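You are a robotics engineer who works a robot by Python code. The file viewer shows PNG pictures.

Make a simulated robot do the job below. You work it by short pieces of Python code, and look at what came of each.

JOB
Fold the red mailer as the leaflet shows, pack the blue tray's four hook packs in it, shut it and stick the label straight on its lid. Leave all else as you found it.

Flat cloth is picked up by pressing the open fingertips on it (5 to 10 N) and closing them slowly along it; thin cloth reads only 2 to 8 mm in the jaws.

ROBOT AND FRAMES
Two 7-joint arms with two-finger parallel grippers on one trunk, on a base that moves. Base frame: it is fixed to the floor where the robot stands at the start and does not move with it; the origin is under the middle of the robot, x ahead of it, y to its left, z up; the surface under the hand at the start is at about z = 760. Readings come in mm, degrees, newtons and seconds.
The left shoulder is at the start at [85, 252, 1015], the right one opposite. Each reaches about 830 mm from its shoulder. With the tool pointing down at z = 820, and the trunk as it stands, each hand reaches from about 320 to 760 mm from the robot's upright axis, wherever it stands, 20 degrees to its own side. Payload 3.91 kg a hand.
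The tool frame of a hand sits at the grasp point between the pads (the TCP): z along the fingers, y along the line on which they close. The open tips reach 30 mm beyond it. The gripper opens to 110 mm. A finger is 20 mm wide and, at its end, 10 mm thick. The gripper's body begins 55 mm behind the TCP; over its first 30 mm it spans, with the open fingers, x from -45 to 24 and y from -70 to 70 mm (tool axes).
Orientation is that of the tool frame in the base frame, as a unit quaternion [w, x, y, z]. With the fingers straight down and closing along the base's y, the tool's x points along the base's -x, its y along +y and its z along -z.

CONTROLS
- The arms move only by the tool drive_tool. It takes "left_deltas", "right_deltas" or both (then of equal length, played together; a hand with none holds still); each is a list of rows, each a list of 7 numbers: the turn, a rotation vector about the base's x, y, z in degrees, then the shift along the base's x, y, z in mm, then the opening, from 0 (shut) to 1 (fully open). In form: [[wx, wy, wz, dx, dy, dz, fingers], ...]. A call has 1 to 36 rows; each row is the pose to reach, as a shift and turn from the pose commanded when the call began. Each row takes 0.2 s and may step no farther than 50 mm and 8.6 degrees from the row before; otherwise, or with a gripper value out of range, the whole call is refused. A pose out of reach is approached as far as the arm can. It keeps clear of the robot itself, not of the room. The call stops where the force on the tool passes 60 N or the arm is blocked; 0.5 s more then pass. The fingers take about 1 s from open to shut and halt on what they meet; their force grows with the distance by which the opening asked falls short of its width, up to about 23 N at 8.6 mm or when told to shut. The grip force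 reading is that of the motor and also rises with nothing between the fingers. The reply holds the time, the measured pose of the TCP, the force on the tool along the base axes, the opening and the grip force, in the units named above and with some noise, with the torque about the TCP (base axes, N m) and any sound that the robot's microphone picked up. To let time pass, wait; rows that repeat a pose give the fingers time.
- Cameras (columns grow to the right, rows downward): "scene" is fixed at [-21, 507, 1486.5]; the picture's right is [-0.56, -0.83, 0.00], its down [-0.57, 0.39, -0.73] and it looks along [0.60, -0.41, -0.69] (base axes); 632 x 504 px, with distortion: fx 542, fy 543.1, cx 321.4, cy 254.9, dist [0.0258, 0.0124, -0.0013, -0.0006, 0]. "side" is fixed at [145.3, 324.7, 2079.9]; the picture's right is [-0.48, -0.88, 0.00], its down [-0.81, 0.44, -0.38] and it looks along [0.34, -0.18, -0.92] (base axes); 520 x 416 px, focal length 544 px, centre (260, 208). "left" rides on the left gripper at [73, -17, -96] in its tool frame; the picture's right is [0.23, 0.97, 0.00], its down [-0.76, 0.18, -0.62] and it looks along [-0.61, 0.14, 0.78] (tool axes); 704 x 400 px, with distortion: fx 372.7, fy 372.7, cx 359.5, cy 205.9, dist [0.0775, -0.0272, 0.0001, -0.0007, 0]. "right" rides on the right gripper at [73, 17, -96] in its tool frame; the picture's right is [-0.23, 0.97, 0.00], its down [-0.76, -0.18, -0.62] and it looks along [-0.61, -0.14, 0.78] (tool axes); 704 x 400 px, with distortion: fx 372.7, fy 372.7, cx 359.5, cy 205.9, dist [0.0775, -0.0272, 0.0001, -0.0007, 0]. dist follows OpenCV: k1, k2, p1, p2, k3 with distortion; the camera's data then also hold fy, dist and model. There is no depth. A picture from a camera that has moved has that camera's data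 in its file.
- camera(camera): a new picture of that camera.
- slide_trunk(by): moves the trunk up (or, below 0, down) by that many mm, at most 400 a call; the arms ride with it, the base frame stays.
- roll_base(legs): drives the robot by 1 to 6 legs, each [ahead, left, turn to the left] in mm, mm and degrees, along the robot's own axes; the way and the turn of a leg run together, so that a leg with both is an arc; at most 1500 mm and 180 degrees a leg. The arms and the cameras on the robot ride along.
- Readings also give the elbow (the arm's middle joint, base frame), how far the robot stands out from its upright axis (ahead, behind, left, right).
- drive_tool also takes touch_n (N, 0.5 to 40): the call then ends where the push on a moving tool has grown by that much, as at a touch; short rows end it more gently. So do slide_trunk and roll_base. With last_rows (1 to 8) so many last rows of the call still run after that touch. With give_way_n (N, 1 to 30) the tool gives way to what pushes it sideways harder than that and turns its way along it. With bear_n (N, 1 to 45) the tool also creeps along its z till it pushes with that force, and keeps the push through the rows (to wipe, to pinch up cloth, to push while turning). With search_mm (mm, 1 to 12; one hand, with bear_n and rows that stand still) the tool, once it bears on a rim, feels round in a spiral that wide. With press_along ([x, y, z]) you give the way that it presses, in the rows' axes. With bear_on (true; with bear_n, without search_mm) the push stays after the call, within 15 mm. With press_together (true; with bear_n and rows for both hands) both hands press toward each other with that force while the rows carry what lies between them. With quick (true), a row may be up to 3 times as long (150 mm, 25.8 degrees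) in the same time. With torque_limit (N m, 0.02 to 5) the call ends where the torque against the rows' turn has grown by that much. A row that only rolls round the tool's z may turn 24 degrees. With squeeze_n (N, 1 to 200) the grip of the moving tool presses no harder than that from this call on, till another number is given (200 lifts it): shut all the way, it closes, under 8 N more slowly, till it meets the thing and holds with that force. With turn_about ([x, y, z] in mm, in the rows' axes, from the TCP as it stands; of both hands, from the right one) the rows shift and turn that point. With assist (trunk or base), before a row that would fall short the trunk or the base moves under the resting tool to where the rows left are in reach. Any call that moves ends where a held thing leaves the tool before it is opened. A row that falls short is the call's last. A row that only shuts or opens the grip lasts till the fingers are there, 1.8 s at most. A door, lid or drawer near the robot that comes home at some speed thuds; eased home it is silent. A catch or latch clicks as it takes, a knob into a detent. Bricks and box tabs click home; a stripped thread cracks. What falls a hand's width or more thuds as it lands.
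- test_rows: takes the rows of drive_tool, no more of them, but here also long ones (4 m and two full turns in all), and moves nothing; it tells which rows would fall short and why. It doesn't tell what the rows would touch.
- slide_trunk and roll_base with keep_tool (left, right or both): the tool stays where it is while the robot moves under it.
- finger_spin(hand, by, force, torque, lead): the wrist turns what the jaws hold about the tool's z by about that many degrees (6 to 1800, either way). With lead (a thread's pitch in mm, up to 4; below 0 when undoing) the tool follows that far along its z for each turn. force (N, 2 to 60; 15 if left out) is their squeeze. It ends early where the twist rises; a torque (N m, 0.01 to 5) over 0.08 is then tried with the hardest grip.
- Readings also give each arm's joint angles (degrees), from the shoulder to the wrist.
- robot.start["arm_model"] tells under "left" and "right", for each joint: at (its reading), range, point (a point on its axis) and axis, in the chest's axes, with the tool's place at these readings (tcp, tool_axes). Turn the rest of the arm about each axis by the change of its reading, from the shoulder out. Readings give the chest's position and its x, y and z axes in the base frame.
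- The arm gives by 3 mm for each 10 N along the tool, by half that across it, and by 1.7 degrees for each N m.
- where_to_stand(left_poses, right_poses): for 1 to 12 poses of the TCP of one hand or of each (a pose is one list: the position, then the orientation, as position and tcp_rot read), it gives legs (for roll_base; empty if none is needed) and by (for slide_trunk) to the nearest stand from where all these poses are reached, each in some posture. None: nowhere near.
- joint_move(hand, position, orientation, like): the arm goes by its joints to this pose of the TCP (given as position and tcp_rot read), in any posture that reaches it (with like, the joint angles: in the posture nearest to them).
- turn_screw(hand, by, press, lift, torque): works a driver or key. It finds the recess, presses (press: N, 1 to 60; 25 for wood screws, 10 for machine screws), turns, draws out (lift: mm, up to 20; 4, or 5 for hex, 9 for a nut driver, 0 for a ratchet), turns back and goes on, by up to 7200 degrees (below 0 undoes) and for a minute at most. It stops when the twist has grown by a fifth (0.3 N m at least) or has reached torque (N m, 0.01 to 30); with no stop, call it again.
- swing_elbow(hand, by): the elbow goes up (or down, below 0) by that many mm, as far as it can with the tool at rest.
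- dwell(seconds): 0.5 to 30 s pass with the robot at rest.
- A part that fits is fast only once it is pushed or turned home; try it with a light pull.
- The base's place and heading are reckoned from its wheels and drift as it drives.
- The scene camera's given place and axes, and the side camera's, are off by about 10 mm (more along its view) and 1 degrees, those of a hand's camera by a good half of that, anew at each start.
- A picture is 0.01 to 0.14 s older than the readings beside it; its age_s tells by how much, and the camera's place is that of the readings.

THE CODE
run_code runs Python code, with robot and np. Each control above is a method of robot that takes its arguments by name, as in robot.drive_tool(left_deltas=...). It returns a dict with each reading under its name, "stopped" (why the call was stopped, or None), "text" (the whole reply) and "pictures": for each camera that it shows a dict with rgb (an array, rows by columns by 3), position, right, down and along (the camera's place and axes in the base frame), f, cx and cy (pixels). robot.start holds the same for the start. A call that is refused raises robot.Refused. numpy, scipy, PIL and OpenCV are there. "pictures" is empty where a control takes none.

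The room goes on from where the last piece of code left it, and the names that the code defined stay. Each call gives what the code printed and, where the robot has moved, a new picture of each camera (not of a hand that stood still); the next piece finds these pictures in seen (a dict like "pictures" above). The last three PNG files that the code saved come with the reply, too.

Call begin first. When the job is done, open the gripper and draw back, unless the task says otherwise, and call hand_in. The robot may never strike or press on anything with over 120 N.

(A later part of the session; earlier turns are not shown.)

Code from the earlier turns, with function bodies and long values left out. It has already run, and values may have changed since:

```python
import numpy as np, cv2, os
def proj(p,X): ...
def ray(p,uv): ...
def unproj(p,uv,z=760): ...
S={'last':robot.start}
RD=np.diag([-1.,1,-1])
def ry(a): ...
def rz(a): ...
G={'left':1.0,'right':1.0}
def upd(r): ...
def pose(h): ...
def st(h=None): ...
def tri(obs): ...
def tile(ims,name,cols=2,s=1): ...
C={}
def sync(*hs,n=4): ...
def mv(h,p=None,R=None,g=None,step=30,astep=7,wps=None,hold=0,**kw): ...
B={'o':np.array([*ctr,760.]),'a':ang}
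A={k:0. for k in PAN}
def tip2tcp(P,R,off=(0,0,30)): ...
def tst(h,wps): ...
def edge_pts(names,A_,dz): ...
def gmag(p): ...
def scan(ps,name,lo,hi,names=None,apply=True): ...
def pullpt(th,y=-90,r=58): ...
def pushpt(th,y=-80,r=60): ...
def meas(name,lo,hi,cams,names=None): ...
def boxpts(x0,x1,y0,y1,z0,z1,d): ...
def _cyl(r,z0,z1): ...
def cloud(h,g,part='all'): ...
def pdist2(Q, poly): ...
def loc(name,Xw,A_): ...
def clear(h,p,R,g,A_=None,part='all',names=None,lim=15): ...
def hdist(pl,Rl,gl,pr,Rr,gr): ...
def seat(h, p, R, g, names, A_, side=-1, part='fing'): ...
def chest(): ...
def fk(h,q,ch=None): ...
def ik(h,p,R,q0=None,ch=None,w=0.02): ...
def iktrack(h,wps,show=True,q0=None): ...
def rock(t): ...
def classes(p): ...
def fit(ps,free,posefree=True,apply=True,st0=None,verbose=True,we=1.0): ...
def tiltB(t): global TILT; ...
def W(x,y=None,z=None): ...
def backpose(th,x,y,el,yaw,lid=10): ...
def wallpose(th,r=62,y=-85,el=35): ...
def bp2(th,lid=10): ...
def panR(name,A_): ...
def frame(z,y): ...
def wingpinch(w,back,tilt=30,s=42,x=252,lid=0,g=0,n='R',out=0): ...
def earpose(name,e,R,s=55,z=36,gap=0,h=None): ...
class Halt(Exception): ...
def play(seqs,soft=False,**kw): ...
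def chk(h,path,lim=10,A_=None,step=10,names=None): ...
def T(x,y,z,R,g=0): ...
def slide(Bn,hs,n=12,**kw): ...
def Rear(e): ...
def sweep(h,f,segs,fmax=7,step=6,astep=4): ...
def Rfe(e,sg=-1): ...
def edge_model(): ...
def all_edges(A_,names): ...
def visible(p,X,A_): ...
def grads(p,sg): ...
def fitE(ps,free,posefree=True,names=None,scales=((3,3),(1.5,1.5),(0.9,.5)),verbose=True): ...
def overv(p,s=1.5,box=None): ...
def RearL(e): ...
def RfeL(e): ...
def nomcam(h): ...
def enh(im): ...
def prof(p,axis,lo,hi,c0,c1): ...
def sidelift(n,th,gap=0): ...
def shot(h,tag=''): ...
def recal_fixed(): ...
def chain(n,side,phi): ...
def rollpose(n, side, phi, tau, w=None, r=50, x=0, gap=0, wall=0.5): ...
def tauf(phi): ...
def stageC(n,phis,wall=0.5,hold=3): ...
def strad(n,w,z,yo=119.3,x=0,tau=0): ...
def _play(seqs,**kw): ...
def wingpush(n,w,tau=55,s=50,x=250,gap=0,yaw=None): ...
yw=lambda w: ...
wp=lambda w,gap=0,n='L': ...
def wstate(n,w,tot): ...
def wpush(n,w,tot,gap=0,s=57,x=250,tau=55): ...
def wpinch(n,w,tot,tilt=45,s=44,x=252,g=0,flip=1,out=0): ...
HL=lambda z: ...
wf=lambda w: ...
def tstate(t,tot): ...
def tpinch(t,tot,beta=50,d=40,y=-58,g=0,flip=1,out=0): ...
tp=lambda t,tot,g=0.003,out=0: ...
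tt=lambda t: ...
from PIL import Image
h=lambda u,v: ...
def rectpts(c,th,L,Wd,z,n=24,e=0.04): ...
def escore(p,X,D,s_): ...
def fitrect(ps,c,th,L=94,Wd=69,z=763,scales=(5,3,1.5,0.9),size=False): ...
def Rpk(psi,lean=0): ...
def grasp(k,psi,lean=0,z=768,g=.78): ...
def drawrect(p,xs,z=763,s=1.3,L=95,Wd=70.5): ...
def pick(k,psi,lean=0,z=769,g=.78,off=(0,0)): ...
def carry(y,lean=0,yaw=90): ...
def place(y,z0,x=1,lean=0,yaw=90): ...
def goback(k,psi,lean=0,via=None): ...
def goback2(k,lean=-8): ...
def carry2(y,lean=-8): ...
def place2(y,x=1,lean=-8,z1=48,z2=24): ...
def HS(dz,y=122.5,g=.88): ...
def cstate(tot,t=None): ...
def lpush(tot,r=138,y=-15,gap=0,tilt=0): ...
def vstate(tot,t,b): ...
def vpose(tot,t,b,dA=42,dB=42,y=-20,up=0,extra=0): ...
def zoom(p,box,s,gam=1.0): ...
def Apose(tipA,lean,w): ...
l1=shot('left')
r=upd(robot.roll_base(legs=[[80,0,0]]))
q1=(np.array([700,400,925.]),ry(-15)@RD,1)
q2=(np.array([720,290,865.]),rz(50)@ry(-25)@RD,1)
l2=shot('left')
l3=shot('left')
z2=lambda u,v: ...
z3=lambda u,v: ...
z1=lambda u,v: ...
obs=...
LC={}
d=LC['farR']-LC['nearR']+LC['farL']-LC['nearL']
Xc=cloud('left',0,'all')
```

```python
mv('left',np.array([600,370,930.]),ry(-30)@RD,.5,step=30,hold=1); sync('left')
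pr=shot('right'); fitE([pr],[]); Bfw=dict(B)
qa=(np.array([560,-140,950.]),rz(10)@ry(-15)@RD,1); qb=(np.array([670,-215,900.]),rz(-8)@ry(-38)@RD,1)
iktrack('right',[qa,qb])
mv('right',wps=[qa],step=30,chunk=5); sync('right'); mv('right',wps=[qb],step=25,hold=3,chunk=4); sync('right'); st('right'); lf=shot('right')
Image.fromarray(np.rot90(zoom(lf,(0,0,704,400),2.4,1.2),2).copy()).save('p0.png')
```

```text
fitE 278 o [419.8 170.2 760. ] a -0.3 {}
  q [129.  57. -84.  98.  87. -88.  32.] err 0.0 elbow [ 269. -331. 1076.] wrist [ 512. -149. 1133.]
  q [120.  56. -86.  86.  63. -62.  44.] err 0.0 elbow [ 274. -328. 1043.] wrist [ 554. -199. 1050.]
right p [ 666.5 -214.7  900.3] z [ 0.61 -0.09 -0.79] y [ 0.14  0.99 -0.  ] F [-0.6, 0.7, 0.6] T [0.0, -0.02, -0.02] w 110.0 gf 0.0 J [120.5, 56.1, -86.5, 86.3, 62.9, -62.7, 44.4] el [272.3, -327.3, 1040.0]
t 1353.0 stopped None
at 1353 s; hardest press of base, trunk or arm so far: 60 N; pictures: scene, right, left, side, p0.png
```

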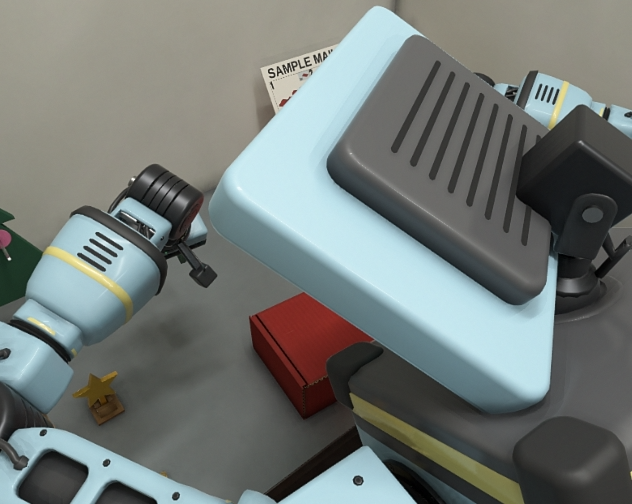

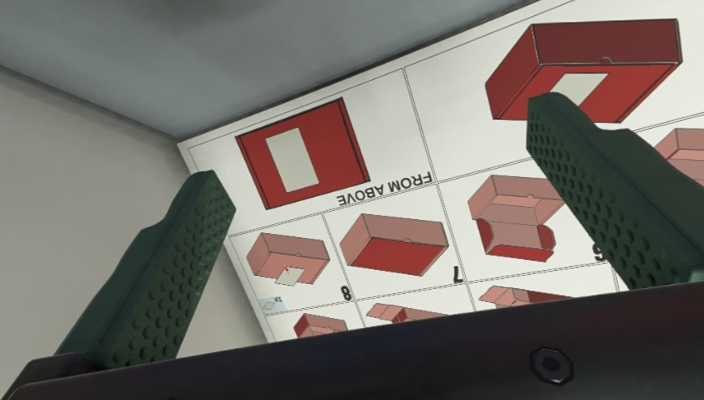

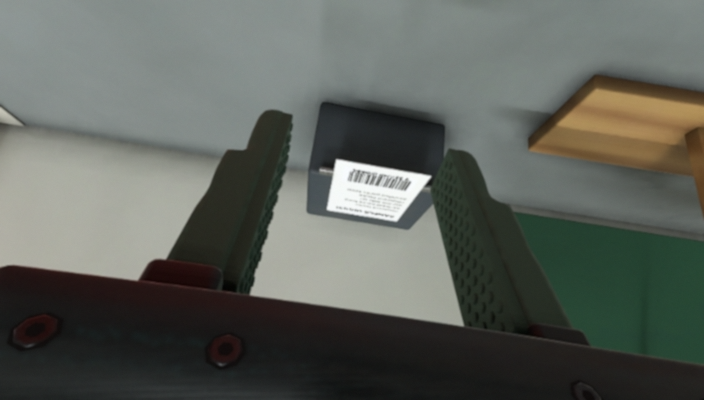

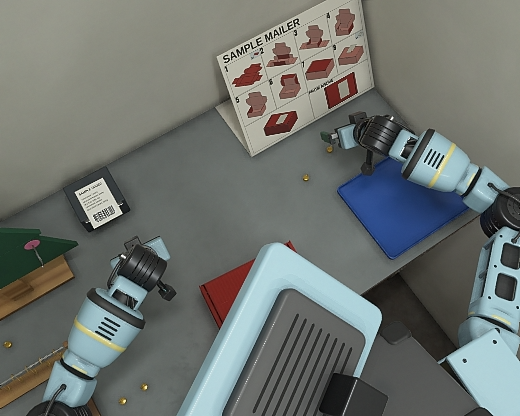

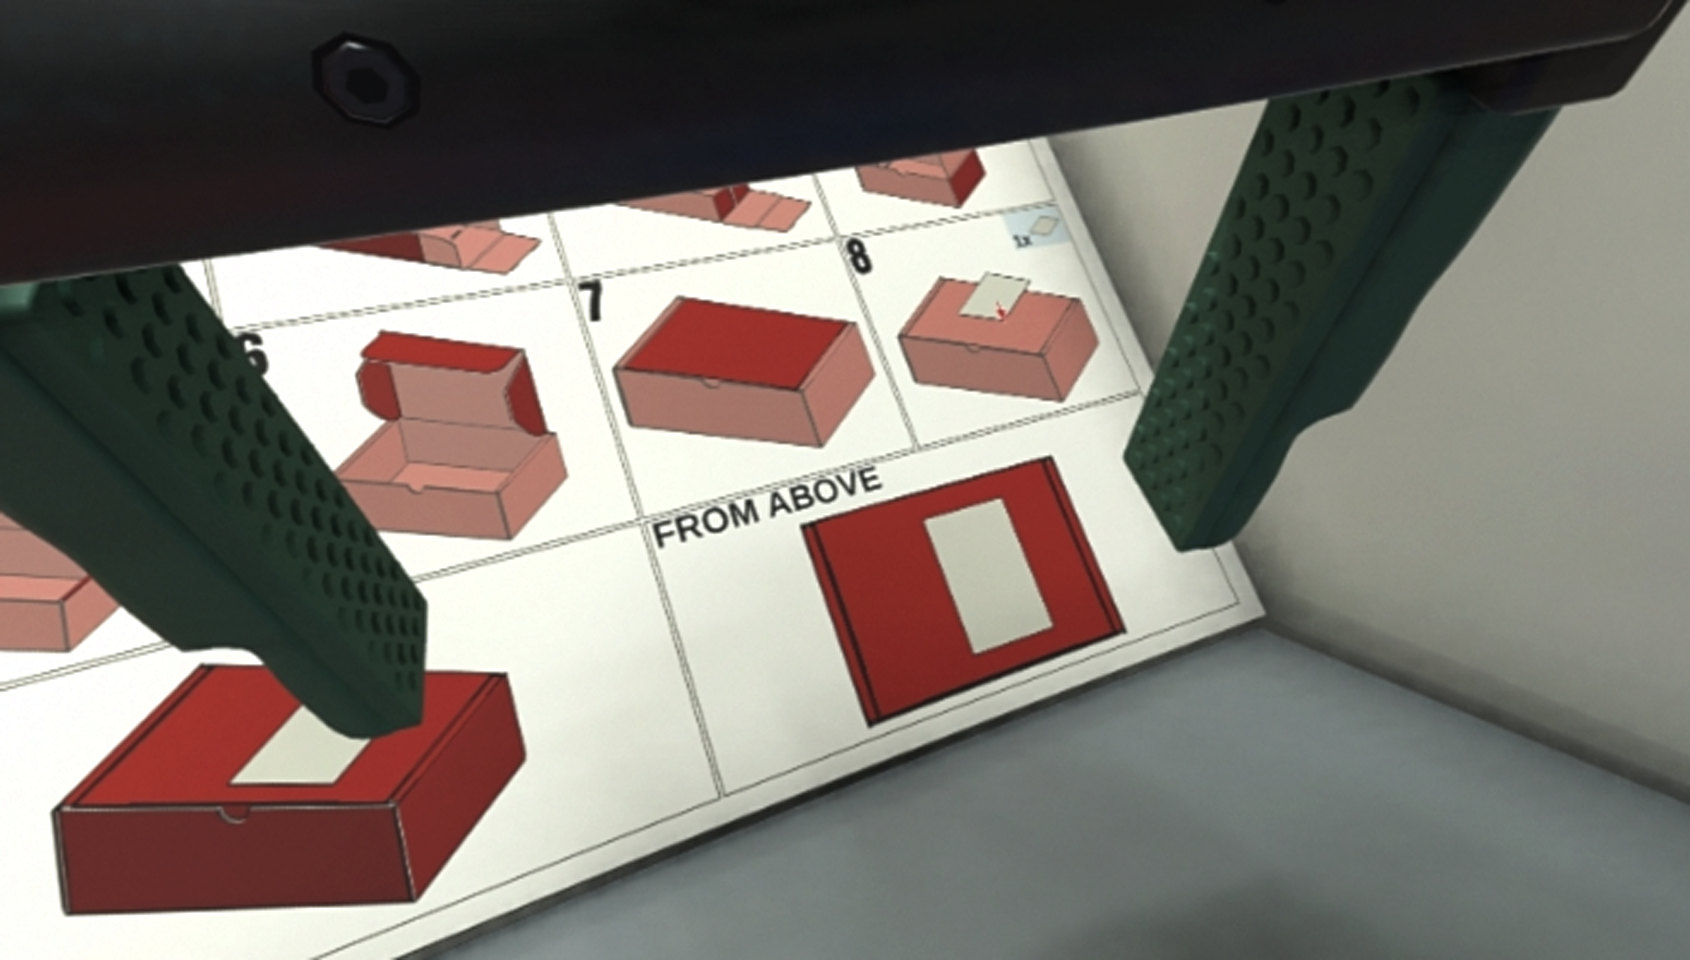

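```python
H_,W_=960,int(704*2.4+.5)
back=lambda u,v:((W_-1-u+.5)/2.4-.5,(H_-1-v+.5)/2.4-.5)
def und(uvs):
    v=ray(lf,[back(*u) for u in uvs]); Rm=np.c_[lf['right'],lf['down'],lf['along']]; c=v@Rm; return (c[:,:2]/c[:,2:]).astype(np.float32)
bx=und([(800,524),(1052,456),(1127,631),(868,727)]); lb=und([(923,519),(1002,499),(1053,626),(974,654)])
Hm=cv2.getPerspectiveTransform(bx*100,np.float32([[80,119.3],[80,-119.3],[-80,-119.3],[-80,119.3]]))
o=cv2.perspectiveTransform(lb[None]*100,Hm)[0]; print(o.round(1),o.mean(0))
mv('right',wps=[qa,(np.array([520,-40,960.]),rz(60)@ry(-10)@RD,1)],step=30,chunk=6,hold=1); sync('right')
# label grasp plan
cN=(LC['nearR']+LC['nearL'])/2; yawL=3.7
def Rlab(yaw,pitch): return rz(yaw)@ry(pitch)@frame([1,0,0],[0,0,-1])
def lgrasp(depth,pitch=4,g=.15,dz=0):
    R=Rlab(yawL,pitch); P=cN+rz(yawL)@np.array([depth,0,0]); P[2]=835+dz; return tip2tcp(P,R),R,g
qg=lgrasp(17); Xw=cloud('left',.15,'all')@qg[1].T+qg[0]; print('lowest',Xw[:,2].min(), 'cam',qg[0]+qg[1]@[73,-17,-96])
pre=lgrasp(-30,pitch=12,dz=25); mid=(np.array([650,380,930.]),Rlab(0,40),.15)
qq=iktrack('left',[mid,pre,qg]); _=tst('left',[mid,pre,qg])
print(S['last']['left_joint angles'])
```

```text
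[[ 57.2  18.8]
 [ 55.2 -56.7]
 [-56.7 -56.2]
 [-56.8  18.6]] [ -0.26 -18.88]
lowest 771.0998167500629 cam [651.88 326.71 860.75]
  q [102.  37. -61. 102.  35. -79. 145.] err 0.0 elbow [324. 614. 964.] wrist [ 505.  380. 1052.]
  q [ 87.  36. -64.  95. -10. -56. 166.] err 0.0 elbow [293. 610. 894.] wrist [510. 391. 906.]
  q [ 80.  27. -55.  78. -30. -42. 172.] err 0.0 elbow [295. 563. 857.] wrist [552. 393. 850.]
every row is in reach
[119.4, 38.4, -77.9, 99.4, 63.0, -84.7, 59.1]
at 1359 s; hardest press of base, trunk or arm so far: 60 N; pictures: scene, right, side
```

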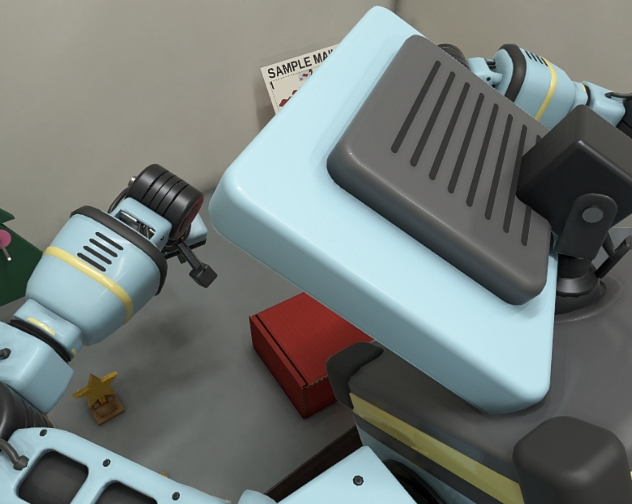

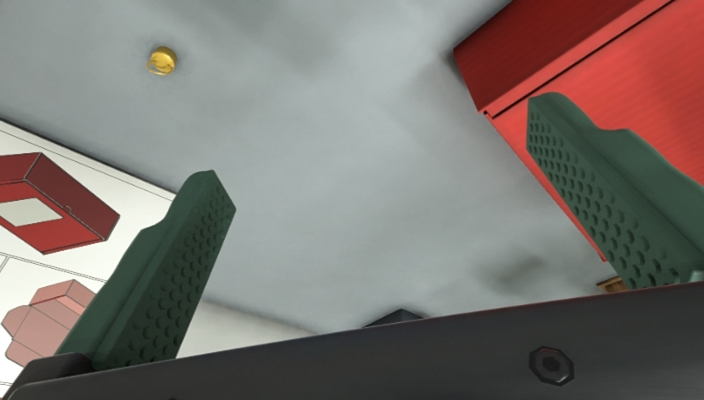

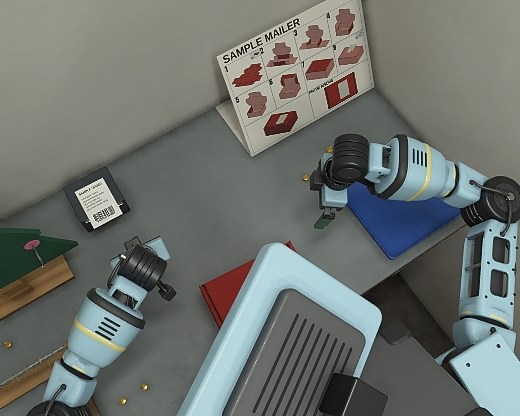

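```python
print(robot.start['arm_model']['left']['range'])
def Rlab(yaw,pitch,up=1): return rz(yaw)@ry(pitch)@frame([1,0,0],[0,0,up])
rng=np.random.default_rng(0); lim=np.array(robot.start['arm_model']['left']['range'])
for up in (1,-1):
    R=Rlab(yawL,4,up); p=qg[0]; sols=[]
    for i in range(60):
        q0=lim[:,0]+rng.random(7)*(lim[:,1]-lim[:,0]); q0[:4]=[rng.uniform(90,150),rng.uniform(0,50),rng.uniform(-140,-60),70]
        q,e,pts=ik('left',p,R,q0)
        if e<1 and pts[3][2]>960: sols.append((round(pts[3][2]),q.round(0).tolist(),pts[3].round(0).tolist()))
    print('up',up)
    for s_ in sorted(sols)[::max(1,len(sols)//8)]: print('  ',s_)
# ornaments near the path
for nm,p_,uv,z in (('tree base',l2,(536,141),775),): print(nm,unproj(p_,uv,z))
print(tri([(l1,z1(947,360)),(shot('left'),(516,213))]))
```

```text
[[-66.0, 170.0], [-23.0, 147.0], [-147.0, 147.0], [2.0, 144.0], [-164.0, 164.0], [-115.0, 115.0], [-172.0, 172.0]]
up 1
   (965, [107.0, 32.0, -100.0, 78.0, -21.0, -53.0, 23.0], [341.0, 587.0, 965.0])
   (974, [109.0, 32.0, -104.0, 78.0, -20.0, -54.0, 26.0], [345.0, 585.0, 974.0])
   (986, [112.0, 31.0, -109.0, 78.0, -19.0, -55.0, 29.0], [349.0, 582.0, 986.0])
   (994, [114.0, 30.0, -112.0, 78.0, -18.0, -56.0, 31.0], [352.0, 579.0, 994.0])
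   (1008, [117.0, 29.0, -118.0, 78.0, 164.0, 56.0, -145.0], [357.0, 573.0, 1008.0])
   (1008, [117.0, 29.0, -118.0, 78.0, 164.0, 56.0, -145.0], [357.0, 573.0, 1008.0])
   (1010, [118.0, 29.0, -119.0, 78.0, -16.0, -57.0, 36.0], [358.0, 572.0, 1010.0])
   (1022, [120.0, 27.0, -124.0, 78.0, -14.0, -57.0, 39.0], [363.0, 565.0, 1022.0])
   (1054, [127.0, 22.0, -137.0, 78.0, -9.0, -59.0, 49.0], [373.0, 541.0, 1054.0])
   (1074, [131.0, 17.0, -147.0, 78.0, -5.0, -60.0, 57.0], [380.0, 517.0, 1074.0])
up -1
   (963, [106.0, 32.0, -100.0, 78.0, -21.0, -53.0, -157.0], [340.0, 587.0, 963.0])
   (977, [110.0, 31.0, -105.0, 78.0, -20.0, -54.0, -153.0], [346.0, 584.0, 977.0])
   (998, [115.0, 30.0, -114.0, 78.0, -17.0, -56.0, -148.0], [354.0, 578.0, 998.0])
   (1002, [116.0, 30.0, -115.0, 78.0, -17.0, -56.0, -147.0], [355.0, 576.0, 1002.0])
   (1008, [117.0, 29.0, -118.0, 78.0, 164.0, 56.0, 35.0], [357.0, 573.0, 1008.0])
   (1020, [120.0, 27.0, -123.0, 78.0, -14.0, -57.0, -141.0], [362.0, 567.0, 1020.0])
   (1049, [126.0, 23.0, -135.0, 78.0, -10.0, -59.0, -133.0], [372.0, 546.0, 1049.0])
   (1074, [131.0, 17.0, -147.0, 78.0, -5.0, -60.0, -123.0], [380.0, 517.0, 1074.0])
tree base [[778.61 544.65 775.  ]]
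(array([723.1, 491.3, 868.7]), [array([ 7.8, -2.8]), array([-7.7,  1.8])])
at 1359 s; hardest press of base, trunk or arm so far: 60 N; pictures: none, as the robot has not moved
```

```python
print('tree tip',tri([(shot('scene'),(73,275)),(shot('side'),(78,243))]))
m1=(np.array([640,370,940.]),Rlab(0,55),.2); m2=(np.array([670,385,890.]),Rlab(yawL,25),.2); pre=lgrasp(-35,pitch=8,g=.2,dz=6)
qg=lgrasp(17,g=.2); iktrack('left',[m1,m2,pre,qg])
mv('left',wps=[m1,m2],step=25,hold=1,chunk=8); sync('left'); st('left')
if S['last']['left_elbow'][2]<1030:
    r=upd(robot.swing_elbow(hand='left',by=1050-S['last']['left_elbow'][2])); sync('left'); st('left')
iktrack('left',[pre,qg])
```

```text
tree tip (array([718.6, 495. , 863.3]), [array([ 0.1, -0. ]), array([-0.1,  0.1])])
  q [128.  37. -90.  94.  64. -74. -29.] err 0.0 elbow [ 339.  611. 1079.] wrist [ 531.  370. 1096.]
  q [115.  40. -93. 101.  17. -64.  -4.] err 0.0 elbow [ 326.  627. 1012.] wrist [498. 374. 970.]
  q [105.  39. -95.  94. -16. -60.  14.] err 0.0 elbow [319. 621. 963.] wrist [502. 390. 872.]
  q [104.  32. -95.  78. -22. -52.  20.] err 0.0 elbow [336. 588. 952.] wrist [552. 393. 850.]
left p [667.2 384.2 890.7] z [ 0.9   0.06 -0.42] y [0.42 0.02 0.91] F [0.2, 0.1, -0.7] T [0.01, 0.03, 0.02] w 22.2 gf 0.2 J [117.1, 40.3, -95.6, 102.0, 17.4, -64.4, -2.8] el [329.2, 630.8, 1017.3]
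t 1365.9 stopped None
left p [667.5 384.1 890.7] z [ 0.9   0.06 -0.42] y [0.42 0.02 0.91] F [-0.7, -0.2, 0.0] T [-0.01, 0.01, -0.01] w 22.2 gf 0.1 J [123.6, 38.9, -106.1, 101.4, 18.2, -62.0, 4.6] el [332.1, 625.5, 1054.3]
t 1369.0 stopped None
  q [ 113.   37. -108.   93.  -13.  -61.   22.] err 0.0 elbow [331. 613. 999.] wrist [502. 390. 872.]
  q [ 110.   31. -107.   77.  -20.  -54.   28.] err 0.0 elbow [347. 580. 984.] wrist [552. 393. 850.]
at 1369 s; hardest press of base, trunk or arm so far: 60 N; pictures: scene, left, side
```

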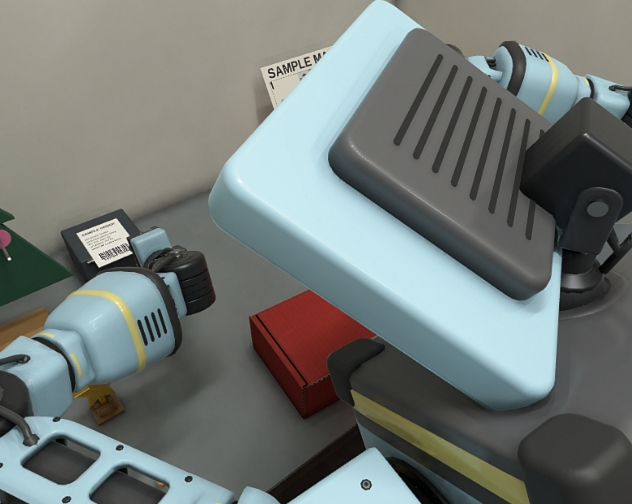

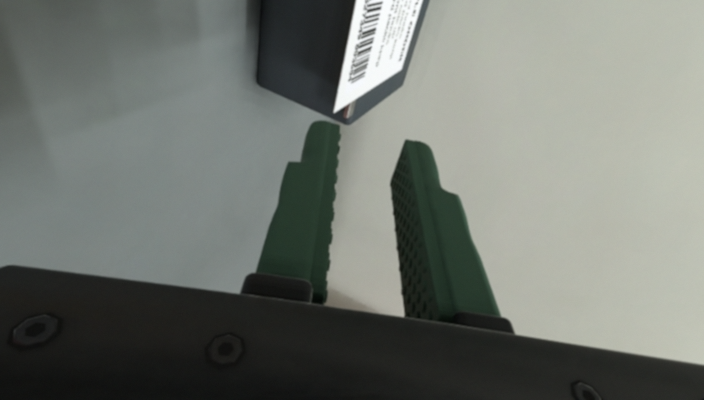

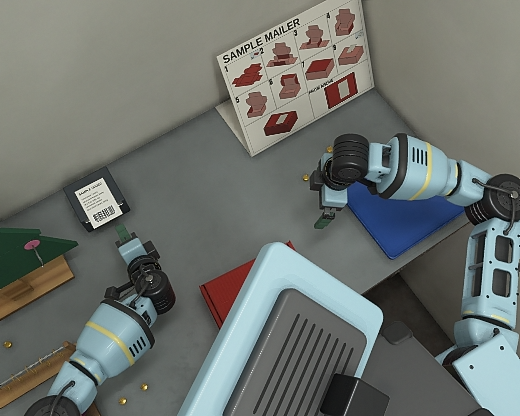

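```python
pre1=lgrasp(-25,pitch=16,g=.2,dz=12); pre=lgrasp(-12,pitch=6,g=.2,dz=0)
r=mv('left',wps=[pre1],step=12,astep=4,hold=1,chunk=4); sync('left'); st('left')
r=mv('left',wps=[pre],step=8,astep=3,hold=3,chunk=4); sync('left'); st('left')
r=mv('left',*pre,step=5,hold=3)
l4=shot('left'); im=zoom(l4,(200,0,560,300),3.5,.8)
for X in [LC['nearR'],LC['nearL'],LC['farR'],LC['farL']]:
    u=proj(l4,X)[0]; cv2.circle(im,(int((u[0]-200+.5)*3.5),int((u[1]+.5)*3.5)),5,(255,0,255),1)
Image.fromarray(im).save('p0.png')
```

```text
left p [702.  404.8 856.4] z [ 0.96  0.06 -0.28] y [0.28 0.02 0.96] F [-0.7, -0.1, -0.2] T [-0.02, 0.01, 0.02] w 22.2 gf 0.1 J [115.8, 37.4, -105.7, 91.8, 0.4, -56.7, 13.1] el [333.3, 612.2, 1016.6]
t 1372.8 stopped None
left p [712.1 403.1 837.8] z [ 0.99  0.06 -0.1 ] y [0.1  0.01 0.99] F [0.0, 0.6, 0.2] T [-0.01, -0.02, 0.0] w 22.2 gf 0.2 J [111.0, 34.6, -106.6, 86.1, -16.8, -58.5, 24.3] el [338.7, 601.7, 984.9]
t 1376.8 stopped None
at 1378 s; hardest press of base, trunk or arm so far: 60 N; pictures: scene, left, side, p0.png
```

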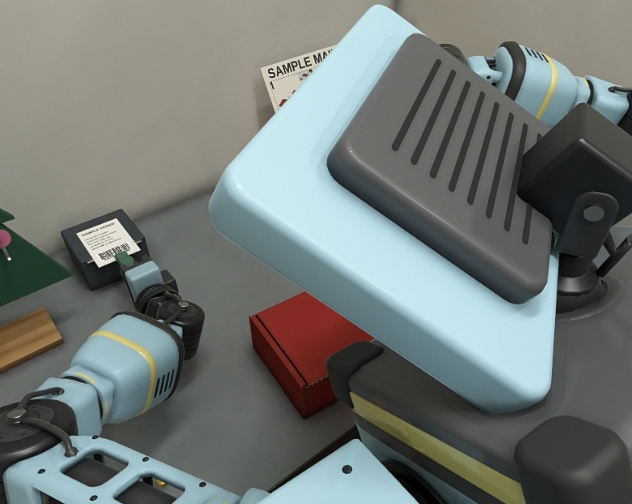

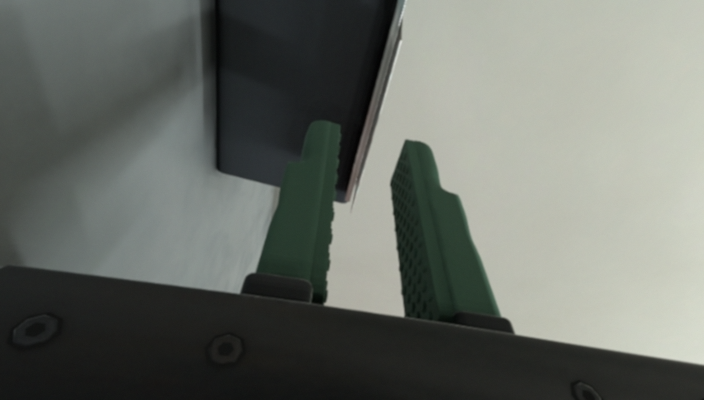

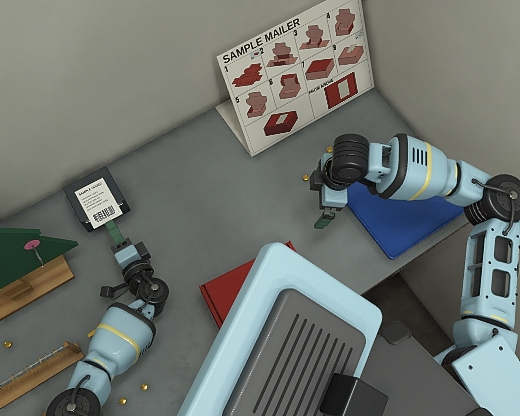

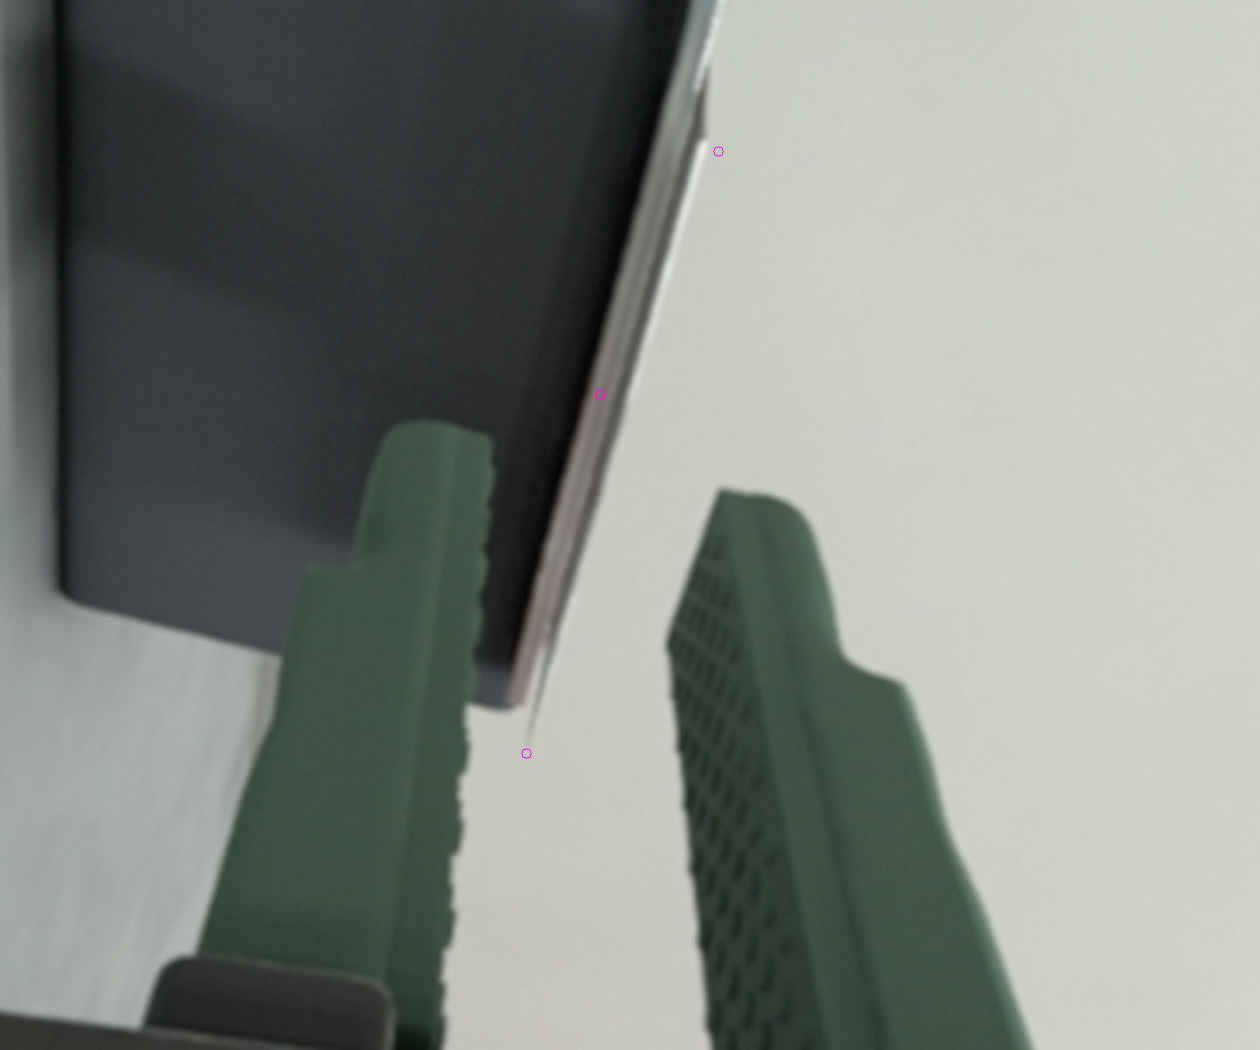

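```python
qg=lgrasp(18,pitch=3.5,g=.2,dz=-0.7)
r=mv('left',*qg,step=4,astep=1,hold=3,touch_n=3); st('left'); sync('left'); print(np.round(C['left'][0]-qg[0],1))
if not r['stopped']:
    r=mv('left',qg[0],qg[1],.07,step=2,hold=4); st('left'); print(np.round(pose('left')[0]-qg[0],1))
l5=shot('left'); Image.fromarray(zoom(l5,(250,20,480,300),4,.8)).save('p0.png')
```

```text
left p [743.  405.3 836.1] z [ 1.    0.07 -0.06] y [0.06 0.01 1.  ] F [0.1, 0.5, 0.8] T [-0.02, 0.0, -0.04] w 22.2 gf 0.0 J [109.4, 30.8, -105.1, 76.3, -20.5, -54.1, 27.3] el [346.4, 578.9, 976.4]
t 1380.1 stopped None
[ 0.4 -0.3  0. ]
left p [742.9 405.4 836.2] z [ 1.    0.07 -0.06] y [0.06 0.01 1.  ] F [0.2, -0.6, 0.0] T [0.0, 0.0, -0.02] w 8.6 gf 0.1 J [109.4, 30.8, -105.1, 76.3, -20.5, -54.1, 27.3] el [346.4, 578.9, 976.4]
t 1383.2 stopped None
[ 0.4 -0.3  0.1]
at 1383 s; hardest press of base, trunk or arm so far: 60 N; pictures: scene, left, side, p0.png
```

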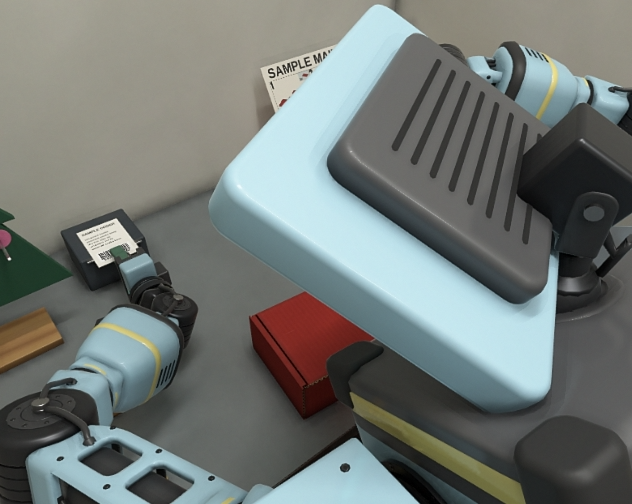

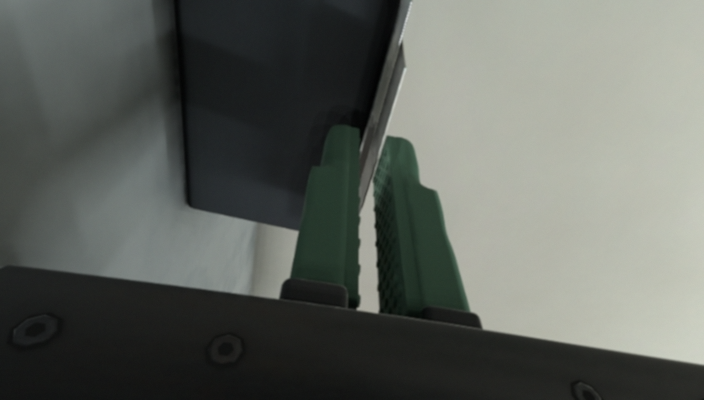

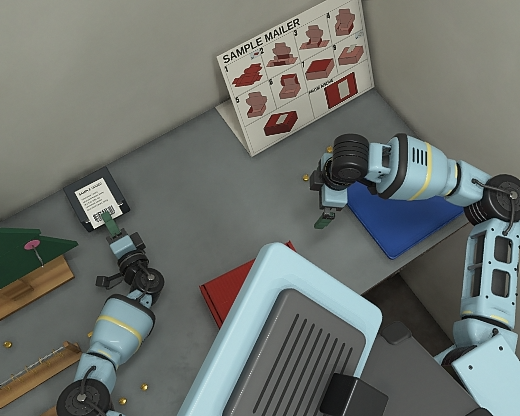

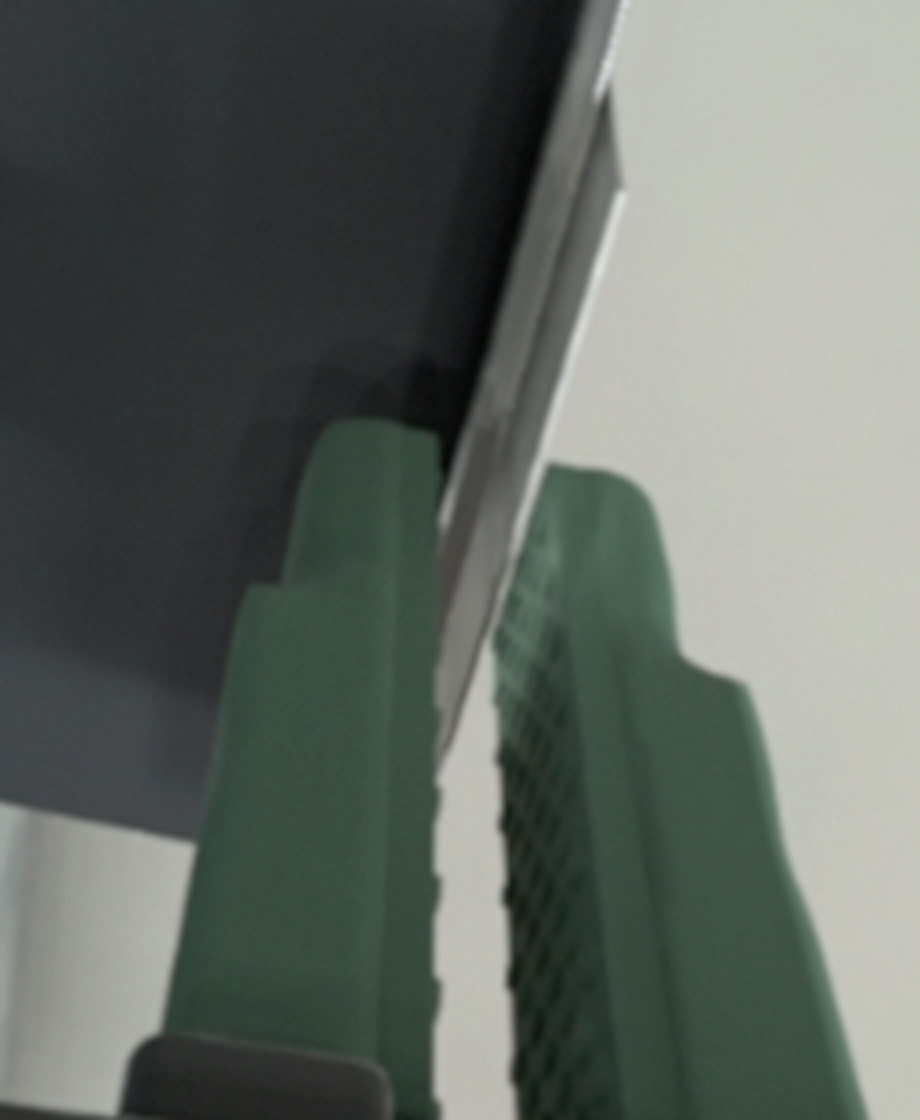

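```python
p,R_=C['left']; p=p+[0,0,0.7]
r=mv('left',p,R_,0,hold=6); st('left'); Plab0=pose('left')
d=-rz(yawL)@np.array([1.,0,0])
for k in (2,4,7,10):
    r=mv('left',p+d*k+[0,0,k*.3],R_,0,step=1.5,hold=2,soft=True); print(k,r['left_force'],r['left_wrist_torque'],r['left_width'],np.round(pose('left')[0]-p,1),r['stopped'],r.get('heard'))
    if r['stopped'] or np.linalg.norm(r['left_force'])>8: break
l5=shot('left'); sc=shot('scene'); tile([zoom(l5,(250,20,480,300),2.6,.8),zoom(sc,(50,195,180,305),6.6,.8)],'p0.png',2,1)
```

```text
left p [742.4 405.3 839.2] z [ 1.    0.07 -0.05] y [0.05 0.   1.  ] F [-0.7, -1.0, 2.5] T [0.01, -0.34, -0.04] w 0.0 gf 22.1 J [109.3, 30.9, -105.0, 76.6, -21.5, -54.5, 27.7] el [343.7, 582.2, 975.3]
t 1385.0 stopped None
2 [6.1, 0.5, 2.8] [0.06, -0.34, -0.1] 0.0 [-0.2 -0.2  2.4] None None
4 [-0.1, 0.2, 2.4] [0.07, -0.36, 0.02] 0.0 [-4.  -1.8  1.4] None None
7 [-0.2, -0.4, 1.7] [0.0, -0.18, -0.04] 0.0 [-5.4  1.4  3. ] None None
10 [0.2, -0.6, 1.7] [0.0, -0.16, 0.02] 0.0 [-9.9  0.7  3.5] None None
at 1389 s; hardest press of base, trunk or arm so far: 60 N; pictures: scene, left, side, p0.png
```

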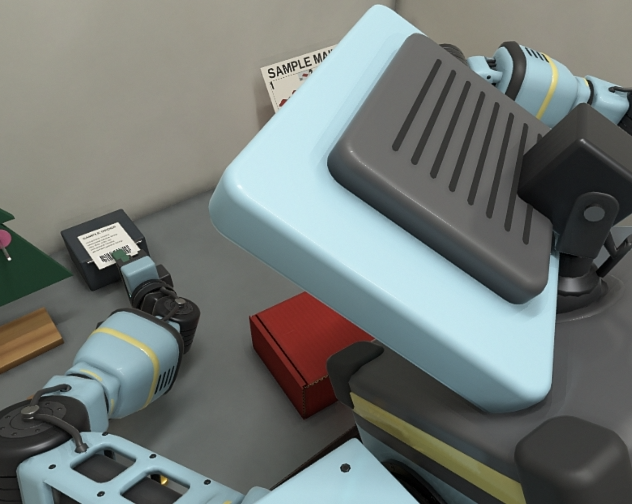

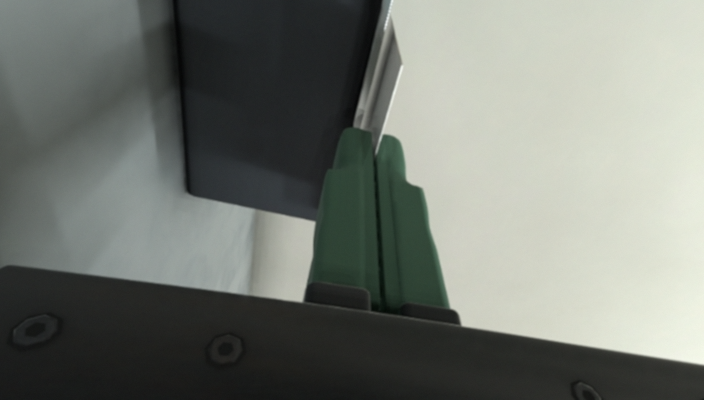

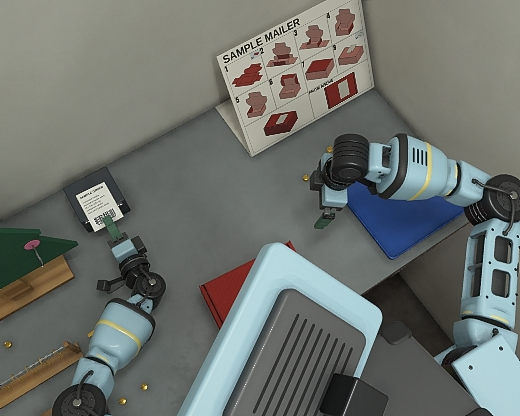

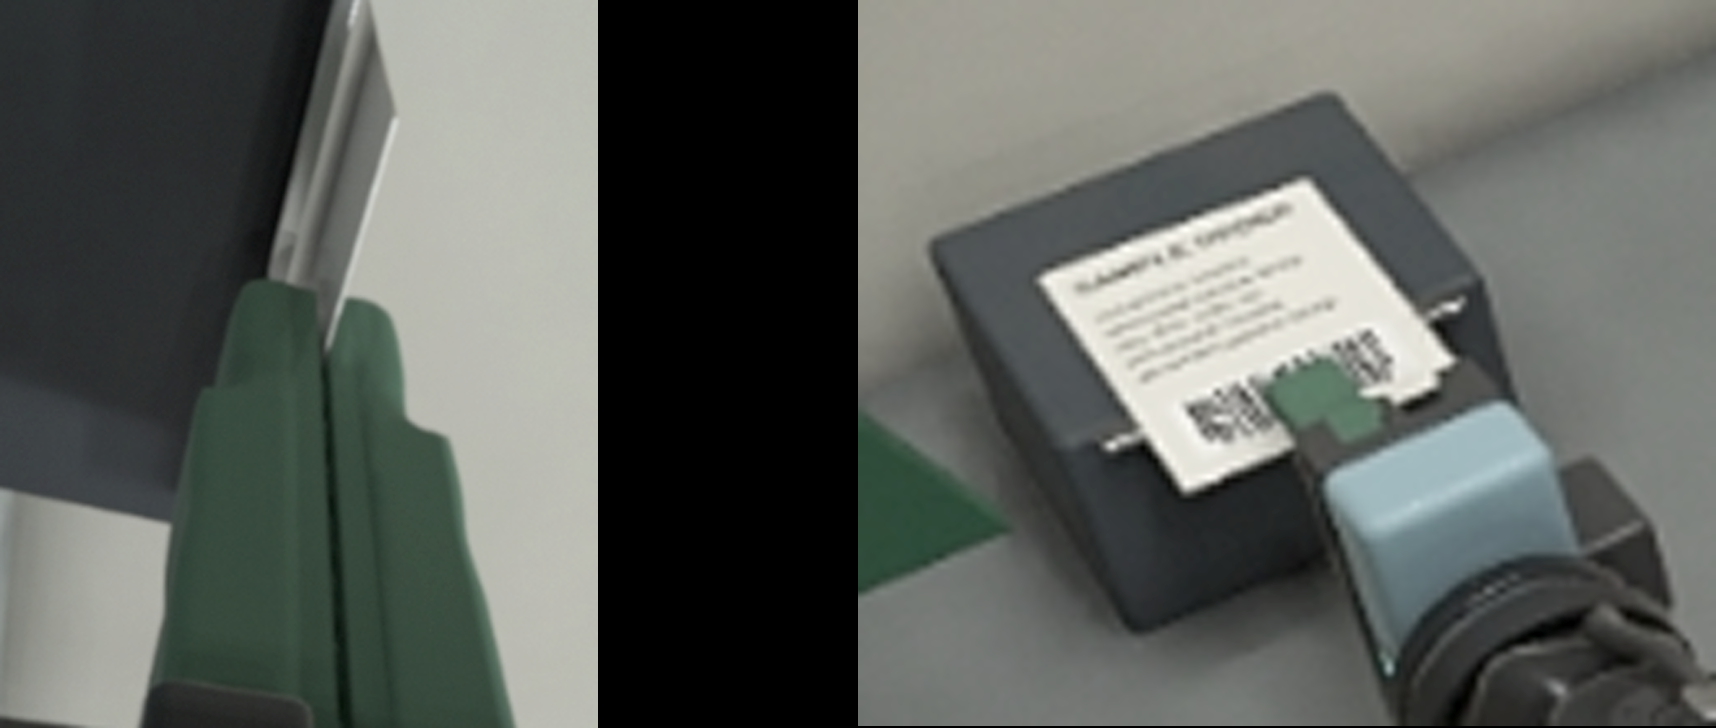

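```python
p,R_=C['left']
r=mv('left',p+d*8+[0,0,25],R_,0,step=4,hold=2,soft=True); st('left')
r=mv('left',wps=[(p+d*20+[0,-20,75],R_,0),(np.array([640,300,935.]),Rlab(0,10),0)],step=15,astep=3,hold=3,chunk=6); sync('left'); st('left')
l5=shot('left'); sc=shot('scene'); tile([zoom(l5,(150,0,560,300),2.4,.8),zoom(sc,(50,150,250,305),4.6,.8)],'p0.png',2,1)
```

```text
left p [723.9 404.6 864.6] z [ 1.    0.07 -0.06] y [0.06 0.   1.  ] F [-0.9, -0.1, 0.0] T [0.0, 0.0, 0.02] w 0.0 gf 21.9 J [112.9, 34.7, -105.5, 85.5, -17.0, -58.0, 23.3] el [339.6, 598.8, 994.5]
t 1391.2 stopped None
left p [640.4 301.1 934.6] z [ 0.99 -0.   -0.17] y [ 0.17 -0.    0.99] F [-0.6, 0.5, -1.0] T [-0.02, 0.03, -0.01] w 0.0 gf 22.0 J [121.2, 31.5, -103.1, 107.6, 1.2, -74.9, 10.7] el [353.1, 583.2, 1039.9]
t 1397.2 stopped None
at 1397 s; hardest press of base, trunk or arm so far: 60 N; pictures: scene, left, side, p0.png
```

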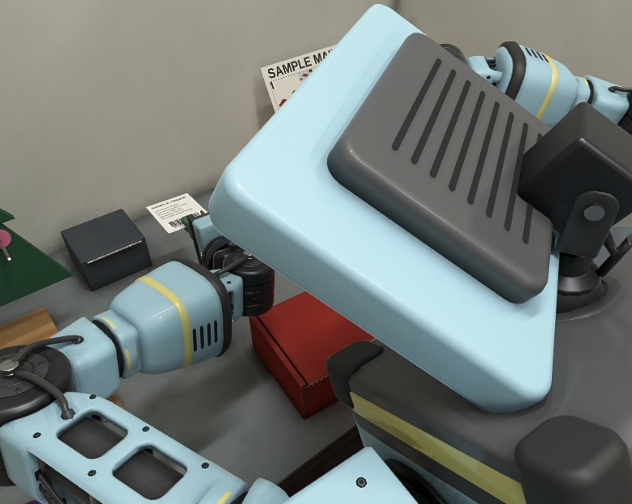

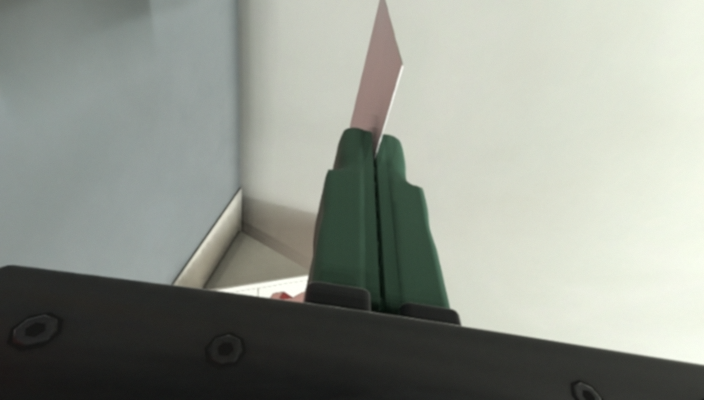

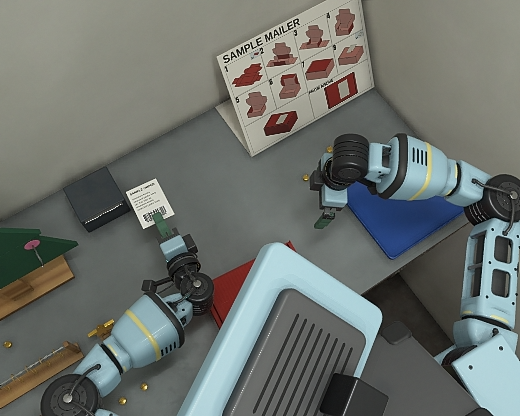

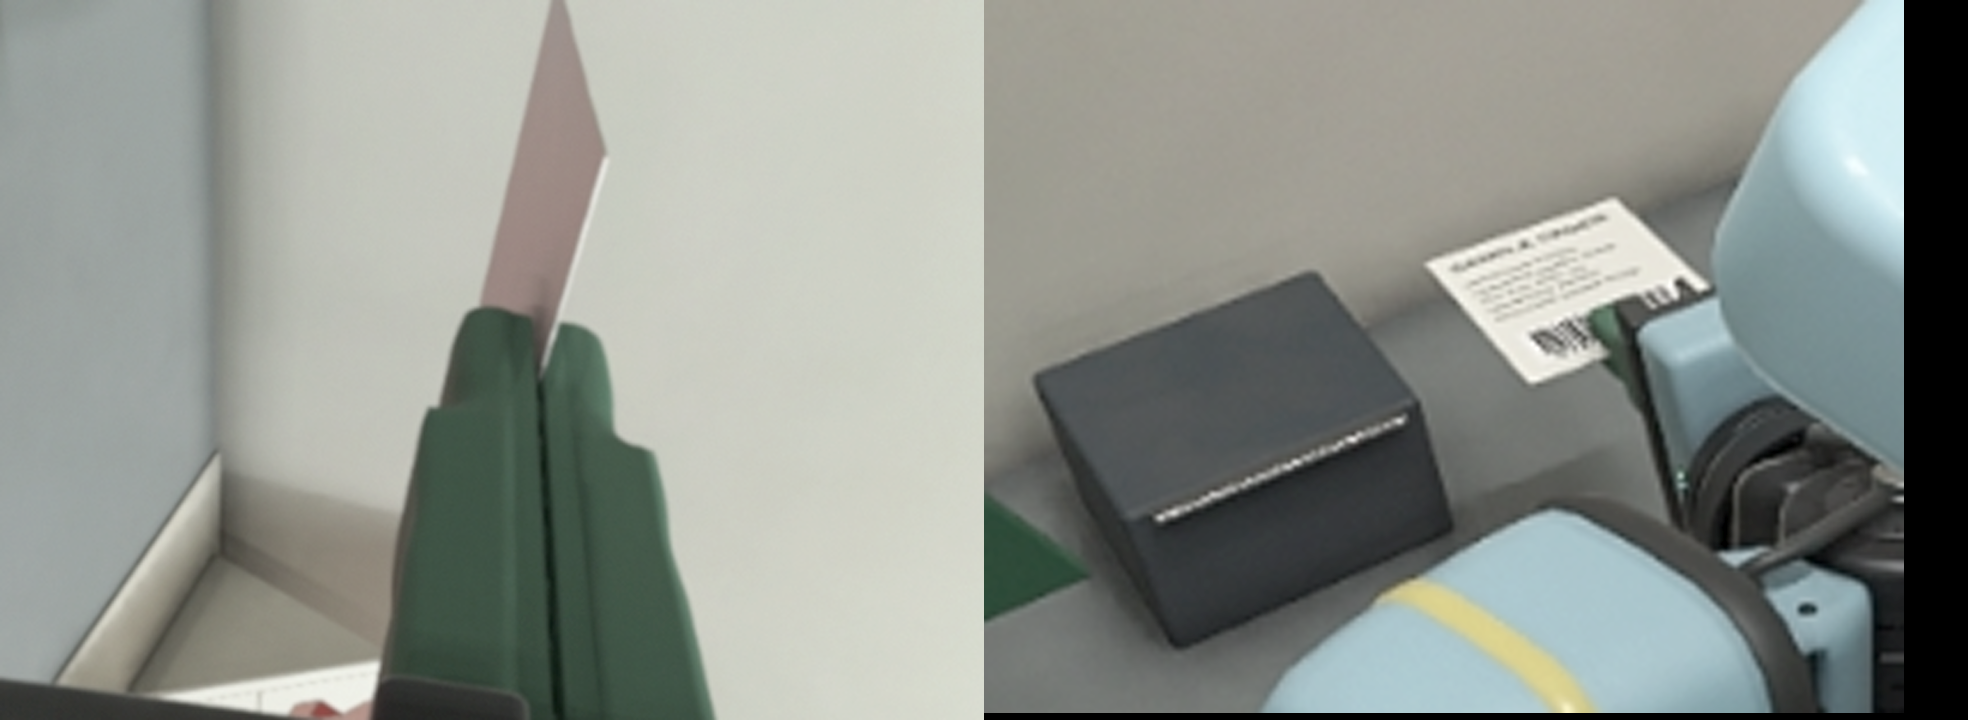

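```python
mv('right',np.array([540,10,985.]),rz(80)@ry(-12)@RD,1,step=25,hold=1,chunk=6); sync('right')
print(hdist(*C['left'],G['left'],*C['right'],G['right']))
r=upd(robot.roll_base(legs=[[-150,-35,0]])); sync('left'); sync('right'); print(r['robot x, y, heading'],r['stopped'],r['stands out'])
def labpose(x,y,zfar,pitch,yaw=0,far=125.7,xo=0,dyaw=0):
    # far-edge middle of the label at box (x,y,zfar)
    R=Rlab(B['a']+yaw,pitch); return W(x,y,zfar)-R@np.array([xo,0,far]),R,0
qh=labpose(56.8,-18.9,81.4+35,10); qf=labpose(56.8,-18.9,81.4,10)
print(clear('left',*qf)); iktrack('left',[qh,qf]); _=tst('left',[qh,qf])
qv=T(25,-95,170,Rpk(B['a']+90,-8),1); qp=T(42,-19,85,Rpk(B['a']+90,-12),0)
iktrack('right',[qv,qp]); print(hdist(*qh,*qv),hdist(*qf,*qp))
```

```text
207.7
[-164.4, 142.6, 0.6] None [693.0, 313.0, 468.0, 508.0]
{'front': 11.7, 'lid': 5.8, 'tuck': 9.4}
  q [ 114.   13. -105.  120.   -3. -106.   14.] err 0.0 elbow [235. 447. 994.] wrist [166. 153. 931.]
  q [ 111.   12. -109.  117.   -6. -105.   16.] err 0.0 elbow [232. 444. 975.] wrist [166. 153. 896.]
every row is in reach
  q [129.  19. -82.  71.  97. -94. -36.] err 0.0 elbow [ 241. -180. 1090.] wrist [ 444.   45. 1148.]
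  q [121.   8. -85.  60.  93. -84. -37.] err 0.0 elbow [ 251. -120. 1045.] wrist [ 461.  105. 1060.]
62.3 62.7
at 1406 s; hardest press of base, trunk or arm so far: 60 N; pictures: scene, right, left, side
```

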